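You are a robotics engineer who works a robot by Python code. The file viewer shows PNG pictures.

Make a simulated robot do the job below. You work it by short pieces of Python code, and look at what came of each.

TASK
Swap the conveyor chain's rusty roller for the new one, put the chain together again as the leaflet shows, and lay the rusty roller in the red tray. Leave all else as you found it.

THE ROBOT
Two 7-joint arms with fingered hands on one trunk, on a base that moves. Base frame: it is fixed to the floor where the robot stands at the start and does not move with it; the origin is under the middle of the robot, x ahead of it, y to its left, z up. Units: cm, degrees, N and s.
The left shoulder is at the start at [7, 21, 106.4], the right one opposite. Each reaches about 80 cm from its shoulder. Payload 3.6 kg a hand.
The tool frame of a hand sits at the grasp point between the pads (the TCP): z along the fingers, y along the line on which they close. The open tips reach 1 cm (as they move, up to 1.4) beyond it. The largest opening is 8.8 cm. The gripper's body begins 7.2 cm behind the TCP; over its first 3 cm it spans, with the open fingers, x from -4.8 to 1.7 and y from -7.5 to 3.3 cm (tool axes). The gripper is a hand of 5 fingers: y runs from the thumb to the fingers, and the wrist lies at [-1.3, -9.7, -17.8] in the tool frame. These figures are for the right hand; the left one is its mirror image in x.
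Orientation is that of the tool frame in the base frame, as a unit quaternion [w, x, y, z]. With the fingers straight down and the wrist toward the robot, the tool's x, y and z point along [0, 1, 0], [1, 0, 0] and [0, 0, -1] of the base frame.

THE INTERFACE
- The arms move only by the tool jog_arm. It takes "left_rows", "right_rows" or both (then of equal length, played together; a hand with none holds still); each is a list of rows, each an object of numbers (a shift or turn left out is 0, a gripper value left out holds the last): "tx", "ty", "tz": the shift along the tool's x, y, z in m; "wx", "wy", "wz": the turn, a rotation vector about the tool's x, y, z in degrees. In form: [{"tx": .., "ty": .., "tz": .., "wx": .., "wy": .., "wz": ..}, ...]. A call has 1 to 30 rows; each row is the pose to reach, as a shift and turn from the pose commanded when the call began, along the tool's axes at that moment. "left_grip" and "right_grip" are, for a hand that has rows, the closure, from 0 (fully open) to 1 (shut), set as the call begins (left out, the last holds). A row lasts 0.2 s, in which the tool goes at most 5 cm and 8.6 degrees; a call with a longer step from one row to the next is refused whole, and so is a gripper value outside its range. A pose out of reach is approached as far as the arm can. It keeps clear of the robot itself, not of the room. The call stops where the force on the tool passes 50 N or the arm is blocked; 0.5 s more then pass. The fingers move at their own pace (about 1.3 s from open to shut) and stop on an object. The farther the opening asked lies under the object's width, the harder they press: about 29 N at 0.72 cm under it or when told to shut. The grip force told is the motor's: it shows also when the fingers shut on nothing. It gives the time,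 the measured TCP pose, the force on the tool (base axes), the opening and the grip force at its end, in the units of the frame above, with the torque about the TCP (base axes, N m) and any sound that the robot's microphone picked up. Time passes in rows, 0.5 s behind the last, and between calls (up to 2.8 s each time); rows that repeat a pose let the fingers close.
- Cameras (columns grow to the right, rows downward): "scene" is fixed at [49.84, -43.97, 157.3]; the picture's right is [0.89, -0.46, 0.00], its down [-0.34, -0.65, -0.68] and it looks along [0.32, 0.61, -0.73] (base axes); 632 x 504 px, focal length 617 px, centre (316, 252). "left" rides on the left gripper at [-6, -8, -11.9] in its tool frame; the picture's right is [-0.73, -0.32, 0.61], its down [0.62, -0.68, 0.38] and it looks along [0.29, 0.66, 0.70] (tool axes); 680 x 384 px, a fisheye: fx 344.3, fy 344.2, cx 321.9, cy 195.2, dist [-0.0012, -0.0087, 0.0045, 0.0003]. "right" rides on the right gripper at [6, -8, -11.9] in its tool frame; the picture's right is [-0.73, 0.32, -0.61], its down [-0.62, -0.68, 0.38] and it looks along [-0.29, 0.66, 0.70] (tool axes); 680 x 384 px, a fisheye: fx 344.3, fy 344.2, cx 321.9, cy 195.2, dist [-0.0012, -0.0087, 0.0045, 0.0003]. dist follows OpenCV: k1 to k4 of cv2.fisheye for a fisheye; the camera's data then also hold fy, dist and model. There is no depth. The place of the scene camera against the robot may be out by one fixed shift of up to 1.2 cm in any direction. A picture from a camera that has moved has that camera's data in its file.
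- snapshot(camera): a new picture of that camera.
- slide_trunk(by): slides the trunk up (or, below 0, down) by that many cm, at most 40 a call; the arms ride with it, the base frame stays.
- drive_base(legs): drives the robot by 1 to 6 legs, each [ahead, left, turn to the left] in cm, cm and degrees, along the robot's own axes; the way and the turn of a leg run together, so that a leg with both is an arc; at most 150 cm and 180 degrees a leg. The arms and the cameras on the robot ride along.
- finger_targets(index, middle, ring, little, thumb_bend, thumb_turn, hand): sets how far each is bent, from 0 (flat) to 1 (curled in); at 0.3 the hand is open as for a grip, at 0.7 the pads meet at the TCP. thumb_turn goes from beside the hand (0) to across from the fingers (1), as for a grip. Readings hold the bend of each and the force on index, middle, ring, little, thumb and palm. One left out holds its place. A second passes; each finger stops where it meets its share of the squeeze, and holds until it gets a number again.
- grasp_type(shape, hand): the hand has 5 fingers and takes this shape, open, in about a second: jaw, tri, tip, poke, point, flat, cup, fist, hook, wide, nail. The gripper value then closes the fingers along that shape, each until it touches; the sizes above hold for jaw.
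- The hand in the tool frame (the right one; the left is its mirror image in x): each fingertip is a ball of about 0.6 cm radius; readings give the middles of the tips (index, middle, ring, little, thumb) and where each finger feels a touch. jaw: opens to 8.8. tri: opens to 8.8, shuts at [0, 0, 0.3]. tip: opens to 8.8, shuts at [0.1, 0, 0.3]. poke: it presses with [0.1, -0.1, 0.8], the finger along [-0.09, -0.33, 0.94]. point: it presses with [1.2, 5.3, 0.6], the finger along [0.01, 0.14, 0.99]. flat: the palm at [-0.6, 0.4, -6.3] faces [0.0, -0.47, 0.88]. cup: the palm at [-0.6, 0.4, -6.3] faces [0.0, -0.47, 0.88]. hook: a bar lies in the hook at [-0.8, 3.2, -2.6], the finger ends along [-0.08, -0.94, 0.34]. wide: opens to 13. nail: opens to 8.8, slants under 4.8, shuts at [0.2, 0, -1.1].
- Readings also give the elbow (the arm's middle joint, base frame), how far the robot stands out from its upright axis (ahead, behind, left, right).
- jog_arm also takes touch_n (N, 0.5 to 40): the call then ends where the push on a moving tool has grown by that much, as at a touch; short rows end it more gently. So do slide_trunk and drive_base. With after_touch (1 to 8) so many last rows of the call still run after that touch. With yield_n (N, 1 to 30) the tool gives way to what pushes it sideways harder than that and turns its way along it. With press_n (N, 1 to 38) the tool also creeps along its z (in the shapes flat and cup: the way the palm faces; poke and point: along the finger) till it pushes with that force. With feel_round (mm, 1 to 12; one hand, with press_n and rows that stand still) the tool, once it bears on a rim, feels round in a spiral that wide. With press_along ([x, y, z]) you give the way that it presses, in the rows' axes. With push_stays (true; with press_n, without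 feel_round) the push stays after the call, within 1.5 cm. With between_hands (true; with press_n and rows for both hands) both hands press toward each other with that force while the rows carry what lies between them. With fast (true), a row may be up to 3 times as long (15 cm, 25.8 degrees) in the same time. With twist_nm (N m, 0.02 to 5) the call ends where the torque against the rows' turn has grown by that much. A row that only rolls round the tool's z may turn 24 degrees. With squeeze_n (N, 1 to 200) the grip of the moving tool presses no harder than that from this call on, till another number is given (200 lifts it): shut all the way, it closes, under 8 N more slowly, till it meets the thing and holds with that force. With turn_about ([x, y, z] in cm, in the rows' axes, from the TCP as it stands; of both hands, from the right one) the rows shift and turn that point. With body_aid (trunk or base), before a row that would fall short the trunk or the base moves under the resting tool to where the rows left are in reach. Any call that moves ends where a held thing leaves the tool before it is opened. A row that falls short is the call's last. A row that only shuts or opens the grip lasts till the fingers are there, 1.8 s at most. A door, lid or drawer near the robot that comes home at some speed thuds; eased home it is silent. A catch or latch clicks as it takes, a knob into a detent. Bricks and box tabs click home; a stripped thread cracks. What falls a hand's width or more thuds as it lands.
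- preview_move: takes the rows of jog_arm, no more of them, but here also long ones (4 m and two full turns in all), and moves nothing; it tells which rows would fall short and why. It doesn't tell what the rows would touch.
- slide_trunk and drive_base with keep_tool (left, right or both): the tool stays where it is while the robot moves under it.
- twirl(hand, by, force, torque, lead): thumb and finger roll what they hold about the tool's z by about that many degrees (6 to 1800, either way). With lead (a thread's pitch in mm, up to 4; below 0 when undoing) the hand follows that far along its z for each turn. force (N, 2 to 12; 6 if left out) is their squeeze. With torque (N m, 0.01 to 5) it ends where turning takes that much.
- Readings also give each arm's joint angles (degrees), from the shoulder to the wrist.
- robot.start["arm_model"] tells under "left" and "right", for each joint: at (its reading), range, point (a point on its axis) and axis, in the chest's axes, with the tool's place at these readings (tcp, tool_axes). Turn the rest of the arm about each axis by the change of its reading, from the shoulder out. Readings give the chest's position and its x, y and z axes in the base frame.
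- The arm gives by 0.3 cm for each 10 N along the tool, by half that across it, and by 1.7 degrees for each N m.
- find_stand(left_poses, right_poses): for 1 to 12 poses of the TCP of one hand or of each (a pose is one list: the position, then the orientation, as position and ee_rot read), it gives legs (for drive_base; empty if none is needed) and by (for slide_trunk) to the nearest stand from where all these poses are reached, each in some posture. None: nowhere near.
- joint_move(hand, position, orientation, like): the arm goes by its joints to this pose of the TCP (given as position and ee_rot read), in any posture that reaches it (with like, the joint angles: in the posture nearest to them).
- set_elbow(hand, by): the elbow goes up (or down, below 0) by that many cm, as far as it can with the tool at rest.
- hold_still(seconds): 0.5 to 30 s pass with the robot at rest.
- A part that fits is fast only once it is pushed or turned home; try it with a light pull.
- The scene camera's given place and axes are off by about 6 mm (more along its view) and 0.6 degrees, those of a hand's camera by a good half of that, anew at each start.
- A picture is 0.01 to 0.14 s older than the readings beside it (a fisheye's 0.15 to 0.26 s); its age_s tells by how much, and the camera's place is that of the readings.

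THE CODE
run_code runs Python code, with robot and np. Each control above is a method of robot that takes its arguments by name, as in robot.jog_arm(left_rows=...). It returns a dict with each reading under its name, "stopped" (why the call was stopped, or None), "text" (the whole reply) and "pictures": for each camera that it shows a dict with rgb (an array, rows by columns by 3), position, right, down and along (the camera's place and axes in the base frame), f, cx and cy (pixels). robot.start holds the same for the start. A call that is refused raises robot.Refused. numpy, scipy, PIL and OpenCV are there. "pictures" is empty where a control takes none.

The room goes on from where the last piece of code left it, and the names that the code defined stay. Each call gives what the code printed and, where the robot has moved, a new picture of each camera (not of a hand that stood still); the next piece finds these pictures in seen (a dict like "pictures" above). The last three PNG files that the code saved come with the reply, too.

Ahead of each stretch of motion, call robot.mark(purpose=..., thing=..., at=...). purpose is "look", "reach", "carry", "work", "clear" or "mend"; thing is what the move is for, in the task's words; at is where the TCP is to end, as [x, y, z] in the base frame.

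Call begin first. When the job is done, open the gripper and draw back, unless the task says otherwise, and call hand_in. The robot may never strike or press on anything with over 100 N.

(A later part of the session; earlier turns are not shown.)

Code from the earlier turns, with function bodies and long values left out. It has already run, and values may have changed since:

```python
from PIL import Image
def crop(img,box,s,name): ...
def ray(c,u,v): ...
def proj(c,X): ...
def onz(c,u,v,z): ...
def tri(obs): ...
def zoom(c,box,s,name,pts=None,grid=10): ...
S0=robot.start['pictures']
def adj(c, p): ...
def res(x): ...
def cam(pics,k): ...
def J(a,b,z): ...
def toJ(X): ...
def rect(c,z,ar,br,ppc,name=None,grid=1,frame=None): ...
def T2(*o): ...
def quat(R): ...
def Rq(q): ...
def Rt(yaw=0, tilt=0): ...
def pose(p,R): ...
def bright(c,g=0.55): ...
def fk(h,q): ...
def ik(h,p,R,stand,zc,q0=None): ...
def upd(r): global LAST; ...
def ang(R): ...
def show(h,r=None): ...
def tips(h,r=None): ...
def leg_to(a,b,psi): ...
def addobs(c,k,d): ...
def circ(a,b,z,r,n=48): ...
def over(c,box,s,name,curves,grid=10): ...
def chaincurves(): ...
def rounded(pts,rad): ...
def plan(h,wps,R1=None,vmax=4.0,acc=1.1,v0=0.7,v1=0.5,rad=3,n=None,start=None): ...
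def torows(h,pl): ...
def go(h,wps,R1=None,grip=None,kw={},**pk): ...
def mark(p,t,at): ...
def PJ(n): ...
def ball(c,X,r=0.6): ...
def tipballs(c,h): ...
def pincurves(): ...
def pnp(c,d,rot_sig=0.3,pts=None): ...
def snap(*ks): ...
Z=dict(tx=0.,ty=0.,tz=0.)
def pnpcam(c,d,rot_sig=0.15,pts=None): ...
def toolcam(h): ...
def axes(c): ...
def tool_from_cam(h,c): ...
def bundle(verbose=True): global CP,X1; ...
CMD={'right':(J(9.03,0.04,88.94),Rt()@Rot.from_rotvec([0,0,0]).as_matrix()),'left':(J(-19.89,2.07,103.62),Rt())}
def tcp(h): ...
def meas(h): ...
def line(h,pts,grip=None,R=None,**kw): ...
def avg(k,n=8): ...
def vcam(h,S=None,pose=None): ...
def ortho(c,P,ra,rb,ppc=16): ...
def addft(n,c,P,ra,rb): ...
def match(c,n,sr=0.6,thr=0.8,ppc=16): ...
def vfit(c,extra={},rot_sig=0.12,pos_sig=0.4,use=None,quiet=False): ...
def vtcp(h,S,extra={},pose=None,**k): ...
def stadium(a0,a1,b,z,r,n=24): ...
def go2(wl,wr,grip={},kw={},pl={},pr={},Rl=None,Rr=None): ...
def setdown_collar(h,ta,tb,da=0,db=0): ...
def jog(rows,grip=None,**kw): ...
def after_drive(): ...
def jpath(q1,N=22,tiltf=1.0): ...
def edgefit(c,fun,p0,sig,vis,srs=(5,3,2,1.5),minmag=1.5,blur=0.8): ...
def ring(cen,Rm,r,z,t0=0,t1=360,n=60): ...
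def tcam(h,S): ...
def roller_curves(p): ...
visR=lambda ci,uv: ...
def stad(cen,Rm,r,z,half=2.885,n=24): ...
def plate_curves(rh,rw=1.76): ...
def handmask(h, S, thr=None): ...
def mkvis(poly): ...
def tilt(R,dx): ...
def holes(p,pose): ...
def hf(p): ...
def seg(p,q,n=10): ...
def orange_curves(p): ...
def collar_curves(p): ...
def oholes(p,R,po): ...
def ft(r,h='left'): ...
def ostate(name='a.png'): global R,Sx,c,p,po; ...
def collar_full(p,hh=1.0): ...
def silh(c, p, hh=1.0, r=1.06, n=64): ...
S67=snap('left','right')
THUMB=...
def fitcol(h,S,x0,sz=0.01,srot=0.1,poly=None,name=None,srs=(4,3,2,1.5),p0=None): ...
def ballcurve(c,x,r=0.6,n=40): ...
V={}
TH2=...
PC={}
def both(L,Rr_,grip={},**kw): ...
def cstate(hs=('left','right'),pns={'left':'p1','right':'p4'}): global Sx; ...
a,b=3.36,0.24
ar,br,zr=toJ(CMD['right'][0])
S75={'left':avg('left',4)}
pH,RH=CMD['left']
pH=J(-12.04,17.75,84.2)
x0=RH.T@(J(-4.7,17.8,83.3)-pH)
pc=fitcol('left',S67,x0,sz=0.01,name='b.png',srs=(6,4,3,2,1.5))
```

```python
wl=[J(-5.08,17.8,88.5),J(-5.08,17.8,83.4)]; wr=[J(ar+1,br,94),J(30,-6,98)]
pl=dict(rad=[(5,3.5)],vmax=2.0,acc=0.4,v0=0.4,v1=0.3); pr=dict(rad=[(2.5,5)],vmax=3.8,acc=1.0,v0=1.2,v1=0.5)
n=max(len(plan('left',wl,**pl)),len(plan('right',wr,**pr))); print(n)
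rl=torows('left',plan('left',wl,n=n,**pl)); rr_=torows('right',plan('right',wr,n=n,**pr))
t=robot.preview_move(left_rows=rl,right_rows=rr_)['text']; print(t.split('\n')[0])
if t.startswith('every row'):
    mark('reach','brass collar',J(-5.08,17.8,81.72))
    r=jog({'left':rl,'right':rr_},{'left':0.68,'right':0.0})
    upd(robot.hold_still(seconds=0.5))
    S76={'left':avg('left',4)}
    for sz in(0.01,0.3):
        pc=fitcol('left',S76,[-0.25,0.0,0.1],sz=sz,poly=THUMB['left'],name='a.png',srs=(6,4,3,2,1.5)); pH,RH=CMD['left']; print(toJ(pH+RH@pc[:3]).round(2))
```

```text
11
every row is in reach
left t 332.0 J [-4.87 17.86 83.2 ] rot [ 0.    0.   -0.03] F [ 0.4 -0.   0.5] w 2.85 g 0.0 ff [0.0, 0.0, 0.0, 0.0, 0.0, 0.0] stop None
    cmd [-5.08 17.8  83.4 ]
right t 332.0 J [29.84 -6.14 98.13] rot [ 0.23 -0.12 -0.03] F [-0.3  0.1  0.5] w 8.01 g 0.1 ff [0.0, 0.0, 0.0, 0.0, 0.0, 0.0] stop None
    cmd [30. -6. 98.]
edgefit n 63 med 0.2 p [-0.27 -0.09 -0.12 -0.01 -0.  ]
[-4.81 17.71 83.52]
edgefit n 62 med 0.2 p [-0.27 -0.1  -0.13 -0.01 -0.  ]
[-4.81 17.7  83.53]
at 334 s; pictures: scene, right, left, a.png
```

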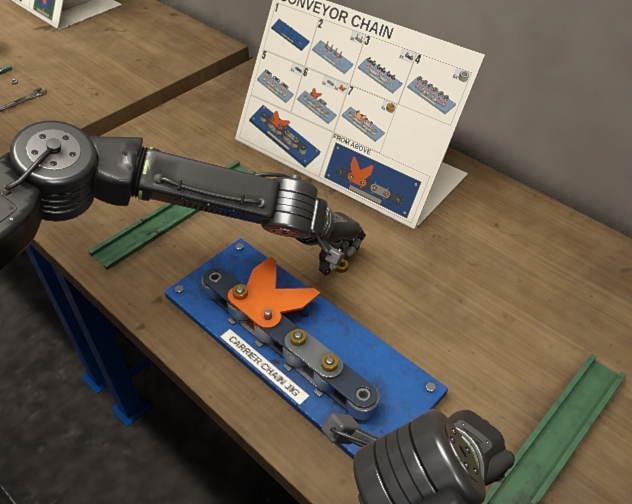

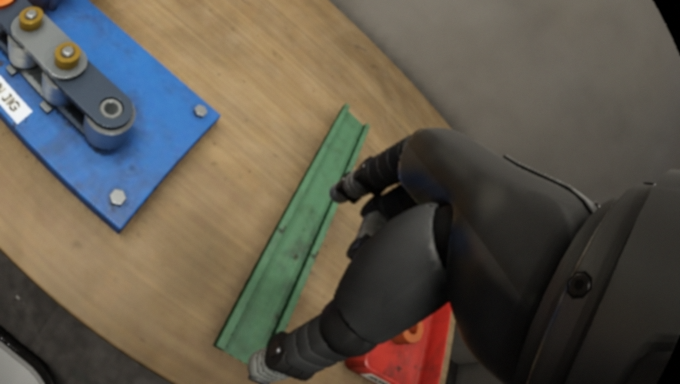

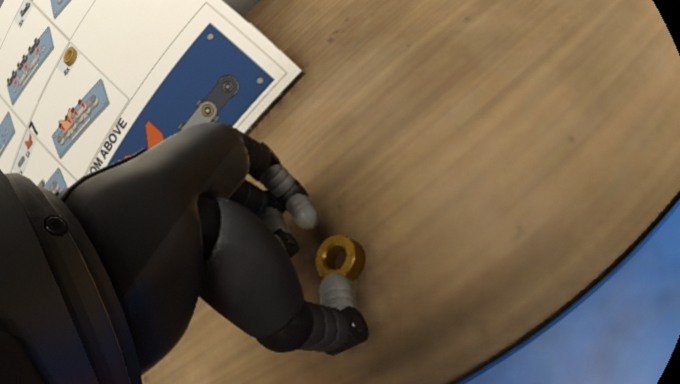

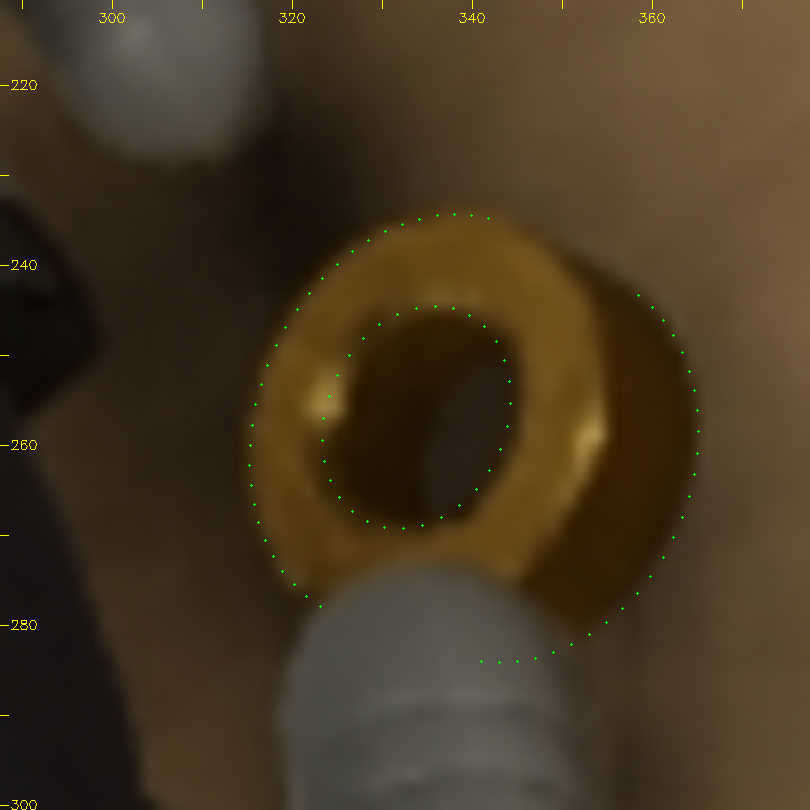

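```python
r=line('left',[J(-5.07,17.76,z) for z in(83.2,82.85,82.45,82.1,81.9,81.8)],touch_n=2.5)
S77=snap('left')
pc=fitcol('left',S77,[-0.25,-0.03,-1.45],sz=0.01,poly=THUMB['left'],name='a.png')
if not r['stopped'] and abs(pc[0]+0.24)<0.12 and abs(pc[1]+0.03)<0.2:
    r=jog({'left':[Z]*5},{'left':1.0},squeeze_n=6)
    S78=snap('left'); PC['left']=fitcol('left',S78,None,sz=0.1,srot=5,poly=TH2['left'],name='b.png',p0=np.array([-0.15,-0.2,-1.5,0,0]),srs=(3,2,2,1.5))
```

```text
left t 337.6 J [-4.99 17.97 81.59] rot [ 0.    0.   -0.03] F [ 0.9 -0.2  0.5] w 2.85 g 0.0 ff [0.1, 0.0, 0.0, 0.0, 0.0, 0.0] stop None
    cmd [-5.07 17.76 81.8 ]
edgefit n 62 med 0.29 p [-0.26  0.01 -1.45 -0.01  0.01]
left t 340.3 J [-4.98 17.97 81.6 ] rot [ 0.    0.   -0.03] F [0.7 0.2 0.4] w 1.67 g 6.1 ff [5.4, 0.0, 0.0, 0.0, 5.5, 0.0] stop None
    cmd [-5.07 17.76 81.8 ]
    ['left_touch: [[-0.14, 0.97, -0.73], -, -, -, [0.01, -1.16, -0.99]]']
edgefit n 68 med 0.33 p [-0.28 -0.3  -1.54 -3.39  2.06]
at 341 s; pictures: scene, left, a.png, b.png
```

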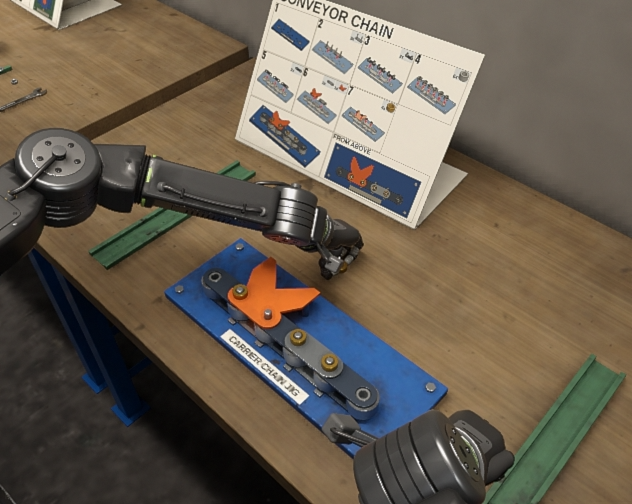

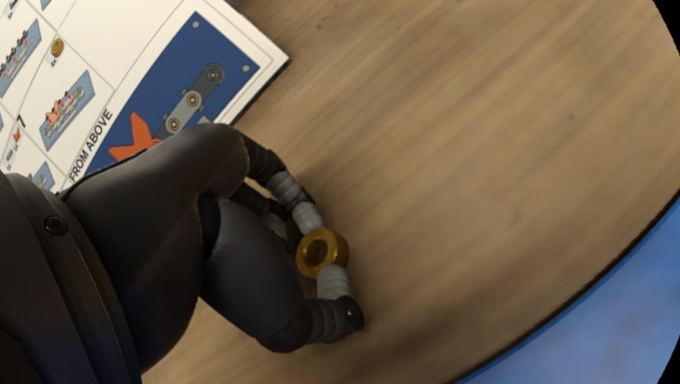

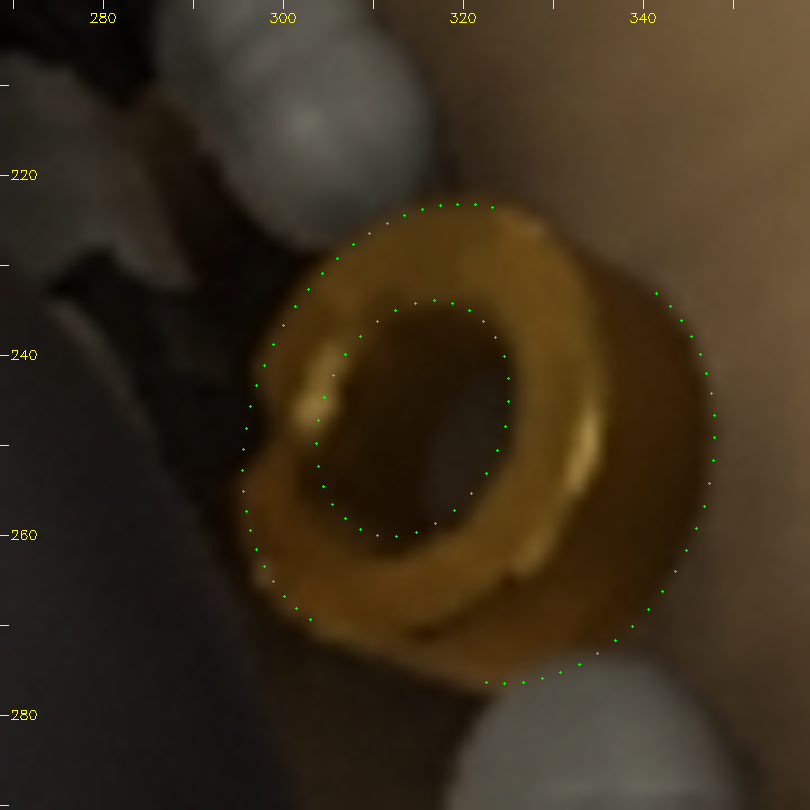

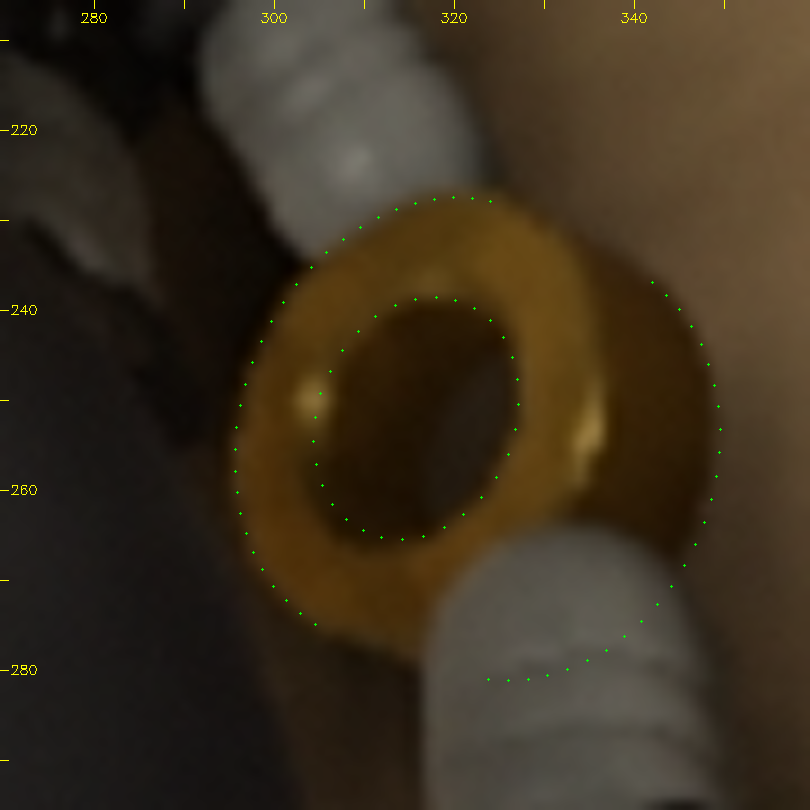

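```python
mark('carry','brass collar',J(-2.94,0.12,87.6))
r=go('left',[J(-5.07,17.76,91.3),J(-2.92,0.1,91.3),J(-2.92,0.1,89.65)],rad=[(5,5),(3,1.4)],vmax=2.4,acc=0.4,v0=0.4,v1=0.25)
upd(robot.hold_still(seconds=0.5))
cstate(('left',),{'left':'p2'}); print(PJ('p2'))
p,R,c=V['left']; over(c,(280,215,390,315),8,'b.png',[circ(*PJ('p2'),0.36,16),circ(*PJ('p2')[:2],89.1,0.53,24),circ(*PJ('p2')[:2],88.05,0.6,24)]);
```

```text
left t 345.0 J [-2.78  0.32 89.43] rot [ 0.    0.   -0.03] F [-1.2 -0.2 -1.1] w 1.62 g 5.2 ff [5.2, 0.1, 0.1, 0.0, 5.0, 0.0] stop None
    cmd [-2.92  0.1  89.65]
    ['left_touch: [[-0.08, 1.05, -0.79], -, -, -, [0.01, -1.15, -0.82]]']
vfit ['L2', 'L3', 'L4', 'L5'] shift [ 0.08  0.03 -0.15] [-0.02 -0.01  0.06] res 0.15
   visual TCP [-2.84  0.13 89.5 ] [-0.   -0.02  0.06]
edgefit n 71 med 0.32 p [-0.14 -0.17 -1.35 -3.14 -3.4 ]
left top [-2.7  -0.04 90.85] bottom [-2.64  0.01 89.88] tips [-0.29, 1.29, -0.98] [-0.19, -1.6, -1.01]
[-2.727 -0.053 89.343]
at 347 s; pictures: scene, left, a.png, b.png
```

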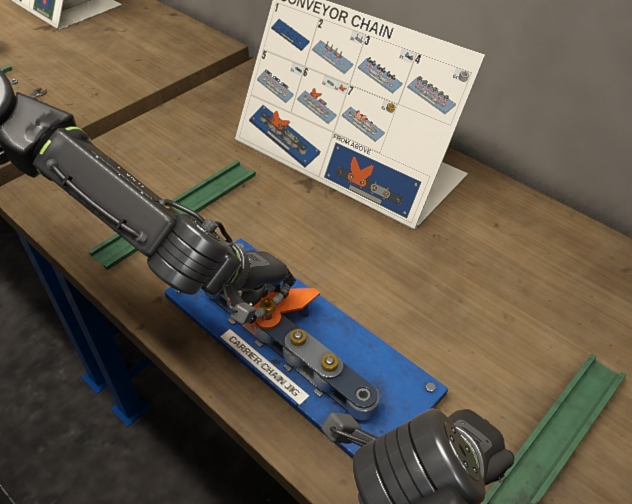

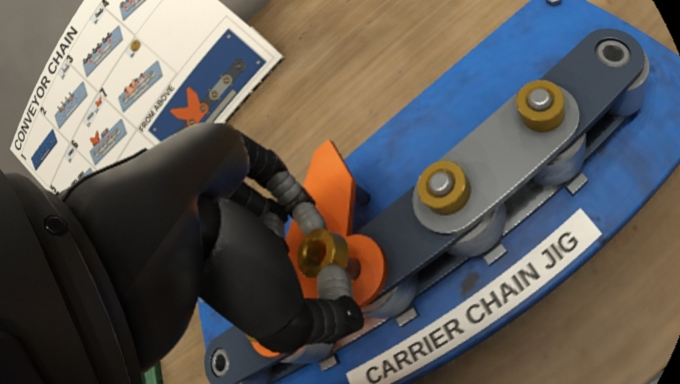

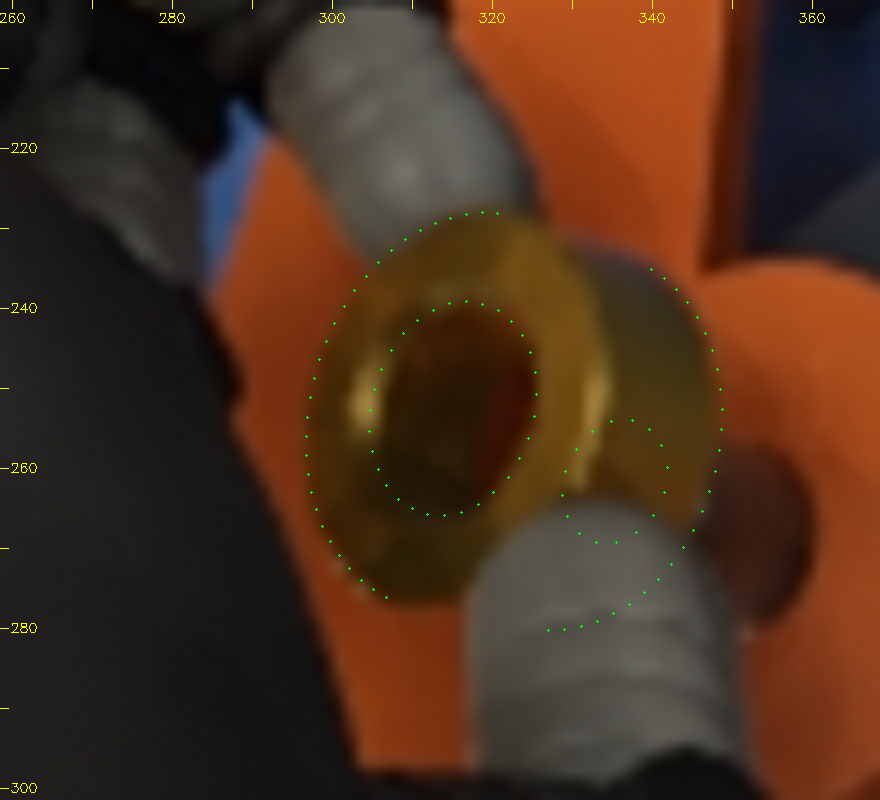

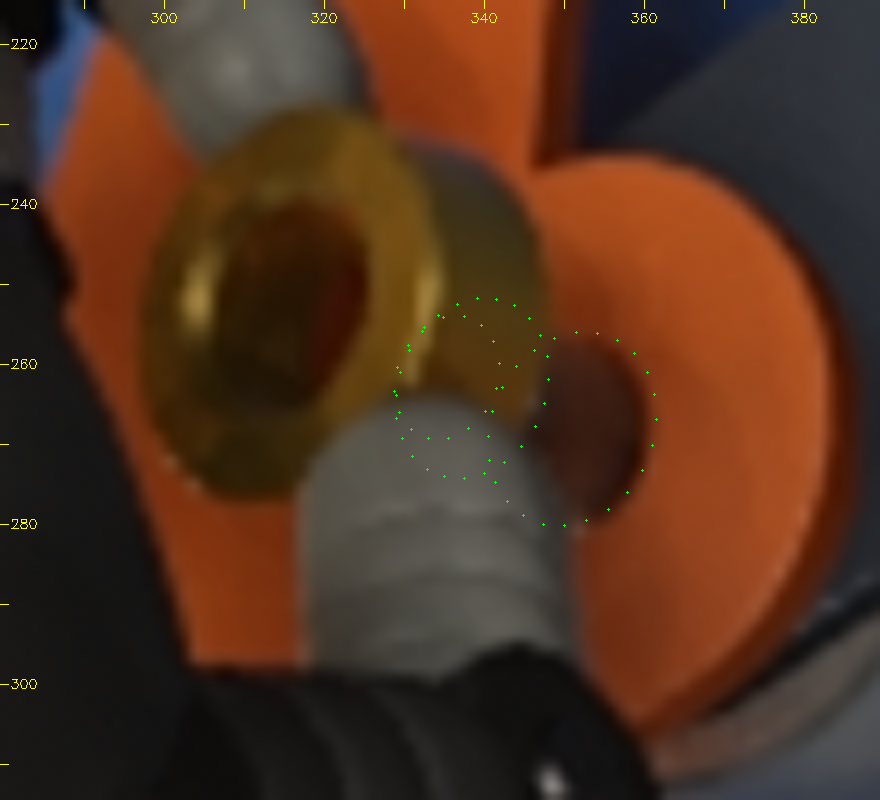

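```python
a,b=-3.0,0.02
mark('work','brass collar',J(a,b,87.7))
r=line('left',[J(a,b,z) for z in(89.45,89.25,89.1,88.97,88.84,88.7,88.56,88.42,88.27,88.12)],touch_n=2.5)
upd(robot.hold_still(seconds=0.5))
cstate(('left',),{'left':'p2'})
```

```text
left t 350.3 J [-2.96  0.21 88.03] rot [ 0.    0.   -0.03] F [-1.   0.1  0.4] w 1.61 g 5.7 ff [5.8, 0.0, 0.0, 0.1, 5.5, 0.0] stop None
    cmd [-3.    0.02 88.12]
    ['left_touch: [[-0.14, 1.01, -0.75], -, -, -, [-0.05, -1.22, -0.93]]']
vfit ['L2', 'L3', 'L4', 'L5'] shift [ 0.09  0.02 -0.14] [-0.02 -0.01  0.06] res 0.12
   visual TCP [-2.92  0.04 87.98] [-0.   -0.02  0.06]
edgefit n 58 med 0.2 p [-0.36 -0.55 -1.92  2.27 -8.99]
left top [-2.56 -0.51 89.9 ] bottom [-2.41 -0.55 88.94] tips [-0.22, 1.39, -0.96] [-0.19, -1.6, -1.01]
at 352 s; pictures: scene, left, a.png
```

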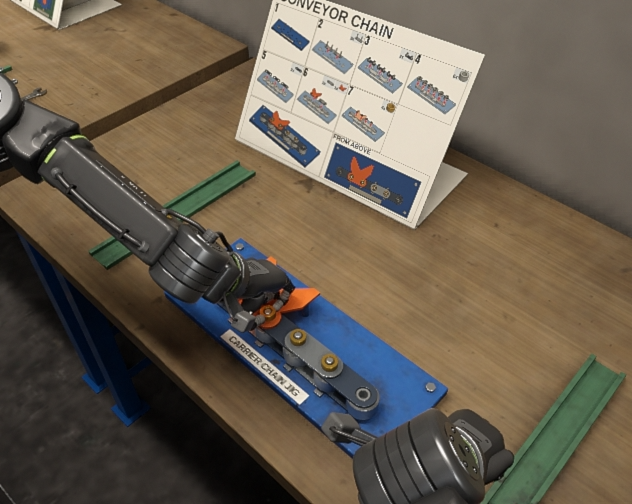

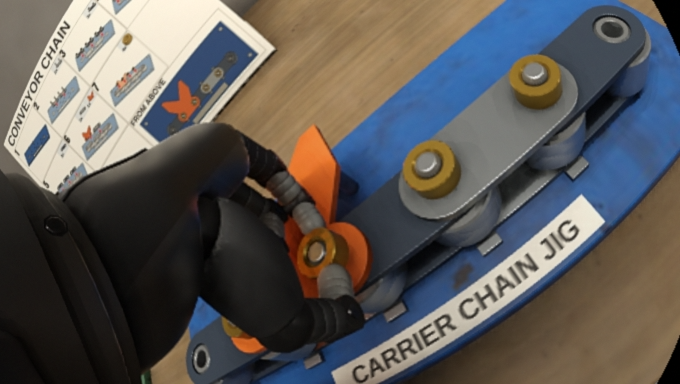

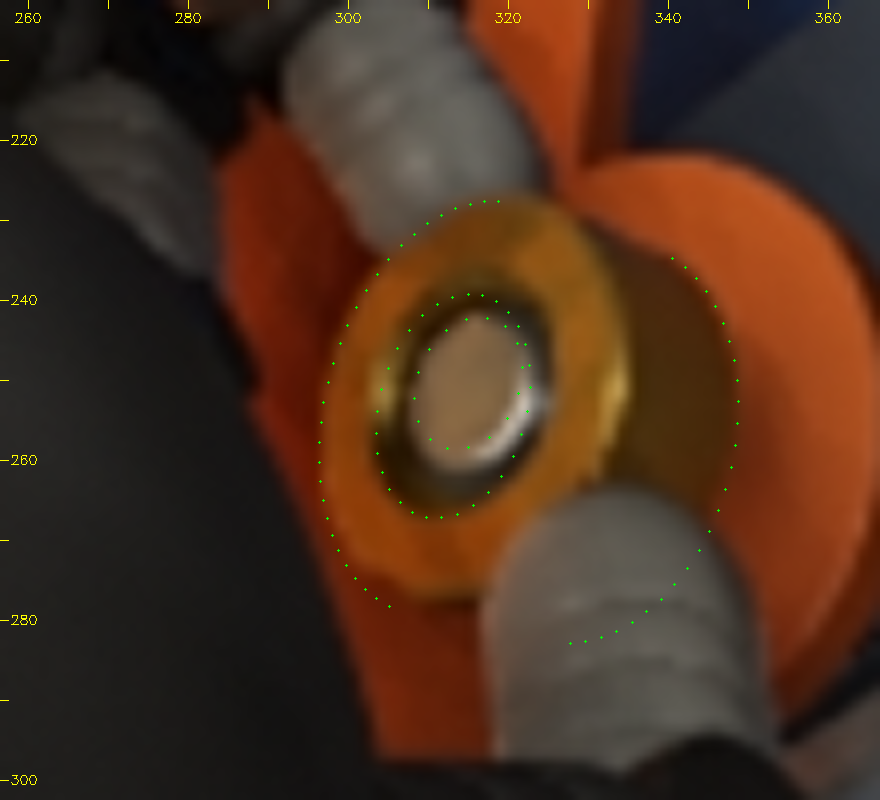

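```python
r=line('left',[J(a,b+0.03,zz) for zz in np.arange(88.08,87.3,-0.08)],grip=1.0,squeeze_n=12,touch_n=12)
upd(robot.hold_still(seconds=0.5)); show('left')
cstate(('left',),{'left':'p2'})
```

```text
left t 356.9 J [-3.03  0.31 87.61] rot [ 0.07 -0.09  0.22] F [-0.9  1.1 10. ] w 1.7 g 11.8 ff [14.1, 0.1, 0.0, 0.1, 13.1, 0.0] stop None
    cmd [-3.    0.05 87.36]
    ['left_touch: [[-0.12, 0.97, -0.66], -, -, -, [-0.11, -1.24, -0.88]]', 'heard: snap']
left t 357.6 J [-2.93  0.23 87.52] rot [ 0.25  0.04 -0.03] F [-2.   0.7  8.2] w 1.7 g 11.6 ff [13.9, 0.0, 0.0, 0.0, 13.4, 0.1] stop None
vfit ['L2', 'L3', 'L4', 'L5'] shift [0.01 0.08 0.17] [-0.02 -0.01  0.08] res 0.15
   visual TCP [-2.99  0.12 87.53] [ 0.   -0.02  0.08]
edgefit n 61 med 0.2 p [-0.44 -0.62 -2.1   0.59 -6.24]
left top [-2.55 -0.5  89.63] bottom [-2.44 -0.51 88.67] tips [-0.34, 1.32, -1.08] [-0.21, -1.64, -1.25]
at 359 s; pictures: scene, left, a.png
```

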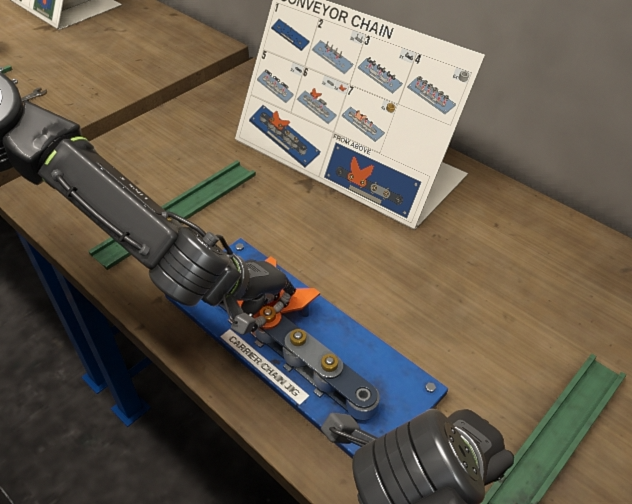

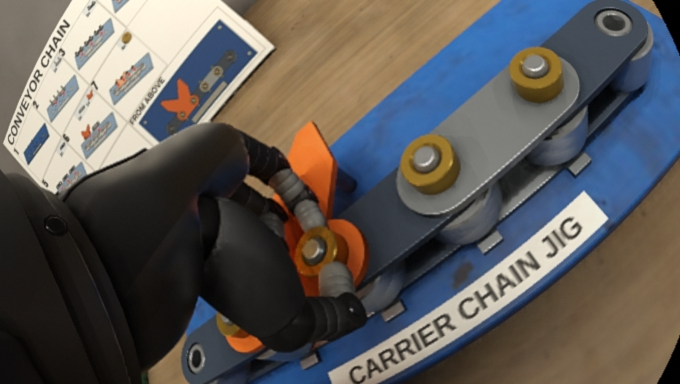

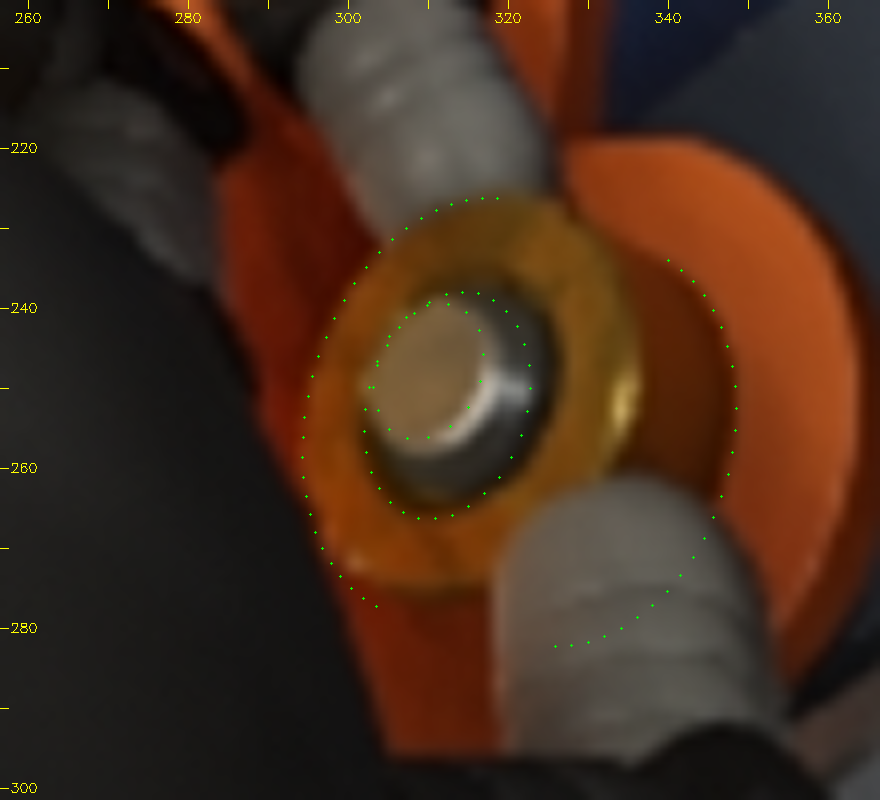

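```python
al,bl,zl=toJ(CMD['left'][0])
mark('clear','brass collar',J(-18,-8,99))
r=line('left',[J(al,bl,z) for z in(87.68,87.75,87.78,88.05,88.65,89.55,90.6)],grip=0.66)
S79=snap('left')
r=go('left',[J(al-0.5,bl,94),J(-18,-8,99)],rad=[(2.5,5)],vmax=3.2,acc=0.8,v0=1.0,v1=0.4,grip=0.0)
upd(robot.hold_still(seconds=0.5))
F1={k:avg(k,6) for k in('left','right','scene')}
zoom(F1['scene'],(160,230,460,470),4,'a.png',grid=0)
zoom(S0['scene'],(160,230,460,470),4,'b.png',grid=0)
zoom(S79['left'],(250,0,680,330),3,'c.png',grid=0);
```

```text
left t 361.4 J [-2.95  0.07 90.36] rot [-0.16  0.03 -0.03] F [-0.8  0.4 -0.4] w 3.05 g 0.2 ff [0.1, 0.0, 0.0, 0.0, 0.1, 0.1] stop None
    cmd [-3.    0.05 90.6 ]
left t 364.3 J [-17.82  -7.87  98.96] rot [-0.19 -0.13 -0.03] F [ 0.  -0.5 -0.1] w 8.48 g 0.1 ff [0.0, 0.0, 0.0, 0.0, 0.1, 0.1] stop None
    cmd [-18.  -8.  99.]
at 371 s; pictures: scene, left, a.png, b.png, c.png
```

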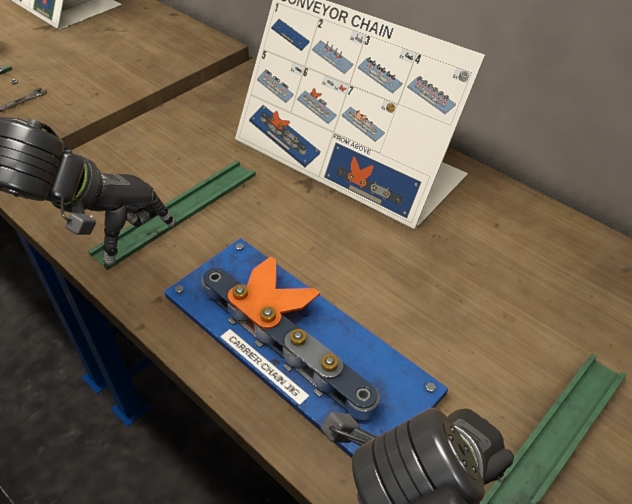

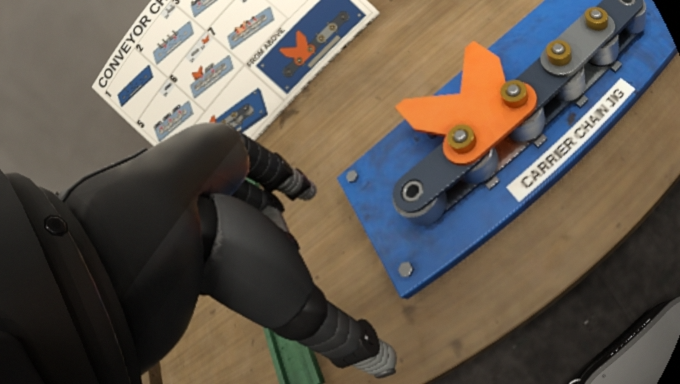

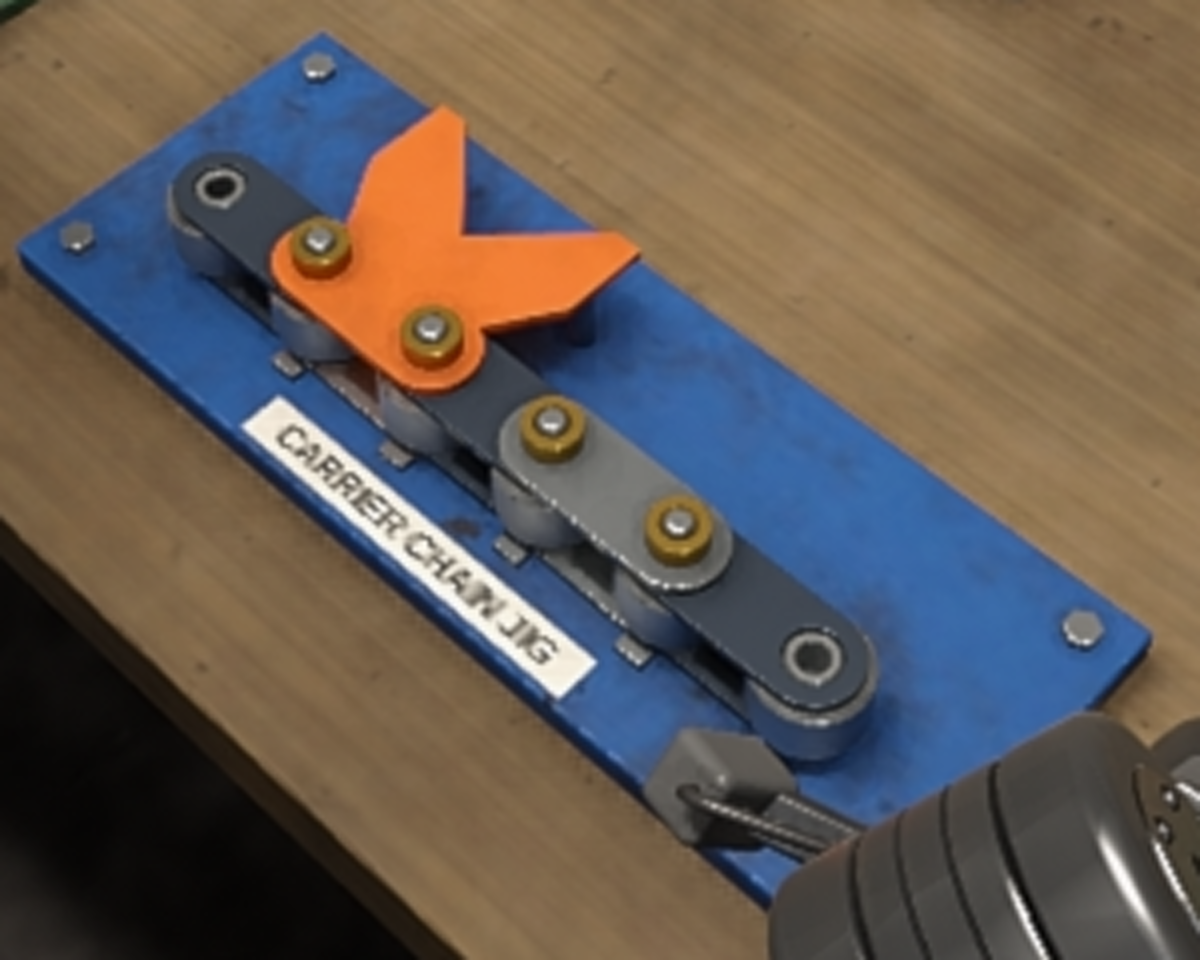

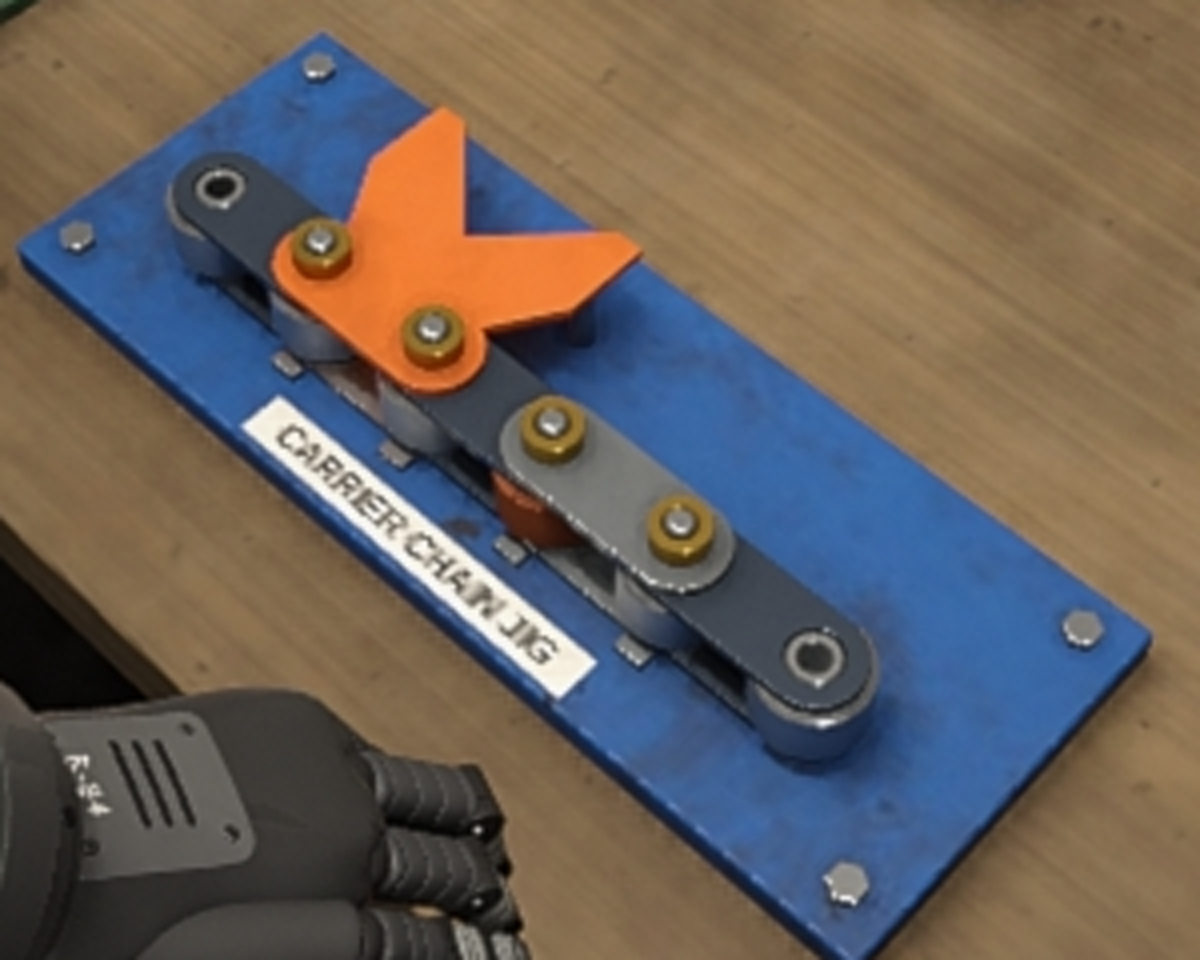

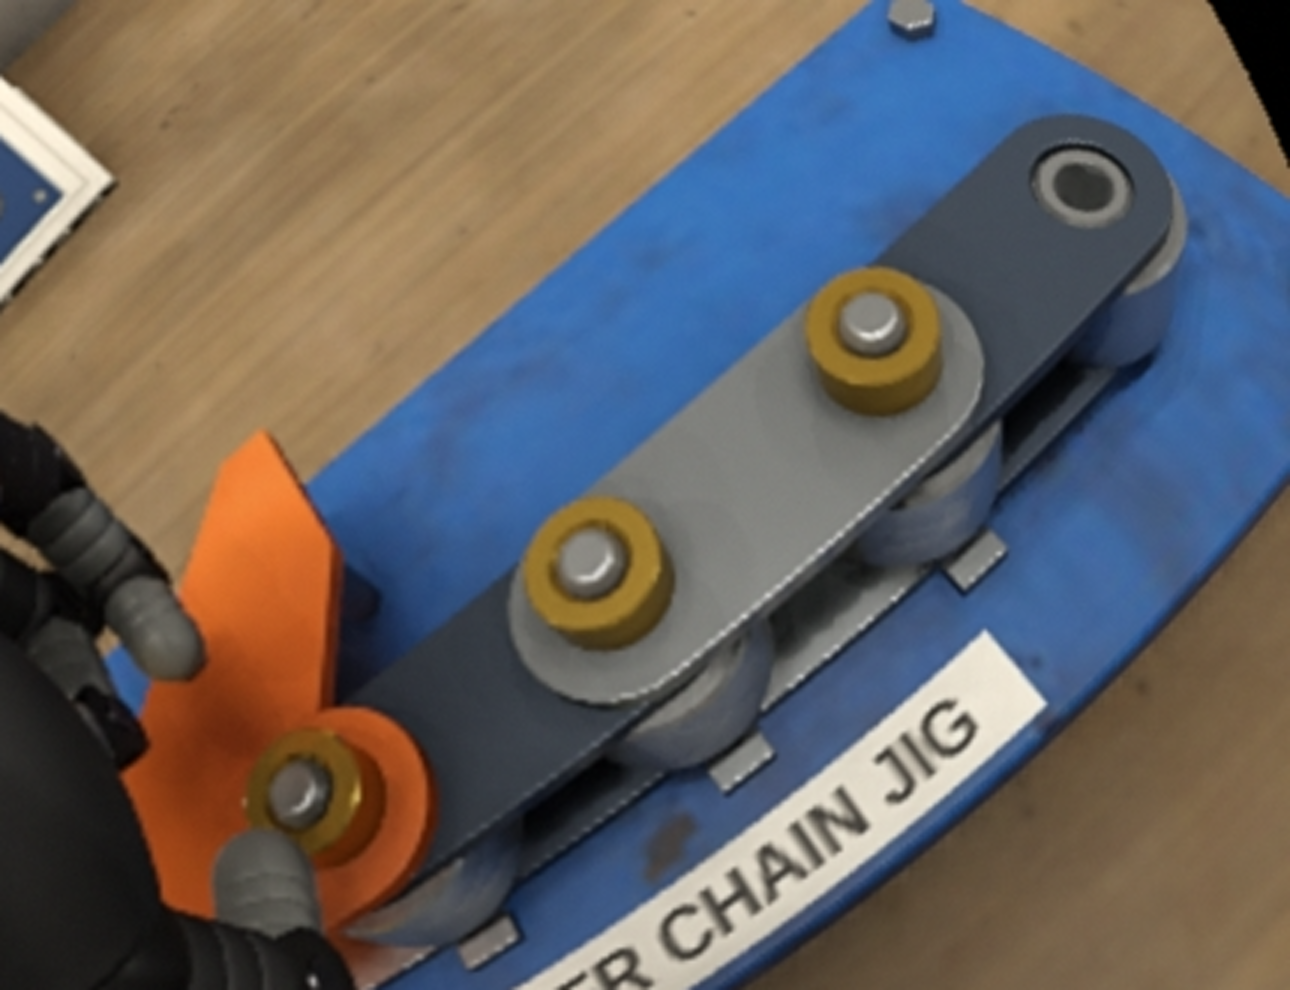

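```python
zoom(F1['scene'],(230,0,490,235),4,'a.png',grid=0)
d=np.abs(F1['scene']['rgb']-S0['scene']['rgb'].astype(float)).mean(2)
Image.fromarray(np.hstack([S0['scene']['rgb'],np.repeat(np.clip(d*4,0,255).astype(np.uint8)[...,None],3,2)])).save('b.png')
i1=zoom(F1['right'],(320,264,480,384),5,'tmp.jpg',grid=0)
Image.fromarray(i1).save('c.png')
show('left'); show('right')
```

```text
left t 365.0 J [-17.82  -7.87  98.95] rot [-0.16  0.03 -0.03] F [ 0.6 -0.1 -0.1] w 8.48 g 0.2 ff [0.0, 0.0, 0.1, 0.0, 0.0, 0.1] stop None
right t 365.0 J [29.68 -6.11 98.18] rot [ 0.23 -0.12 -0.03] F [0.2 0.2 0. ] w 8.01 g 0.0 ff [0.0, 0.0, 0.0, 0.1, 0.0, 0.0] stop None
at 371 s; pictures: a.png, b.png, c.png
```

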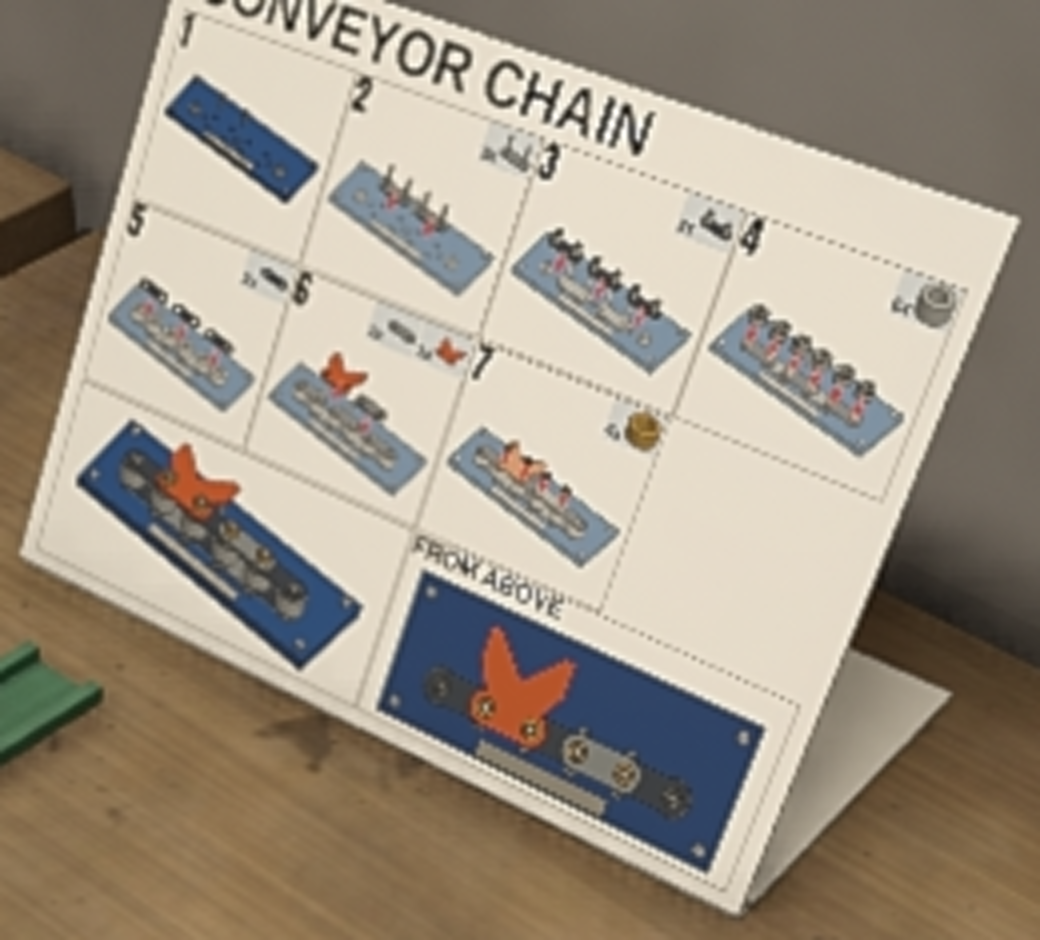

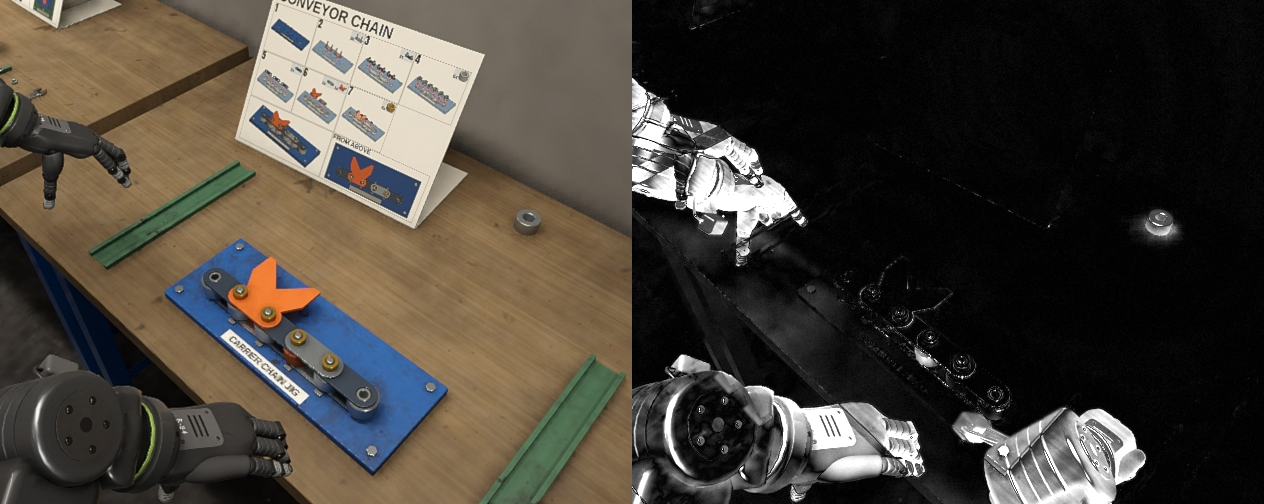

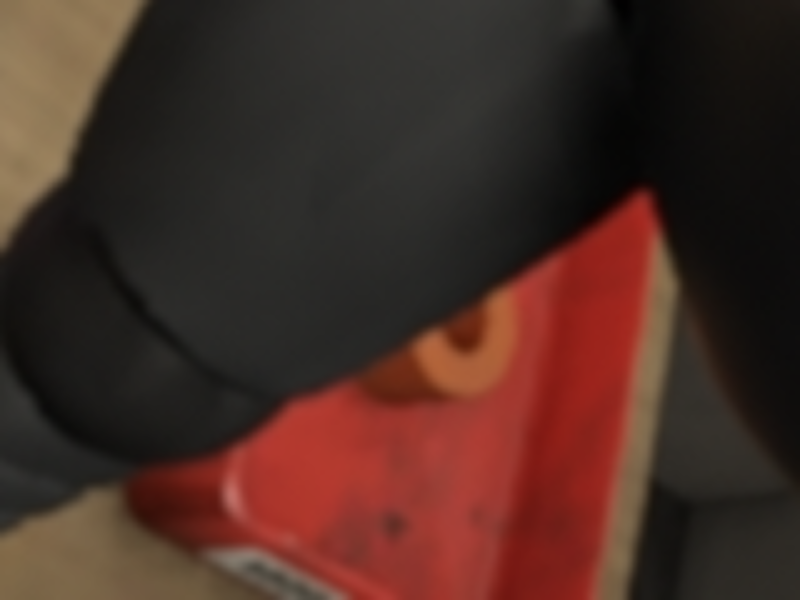

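Request:
hand_in()

```text
Handed in.
```

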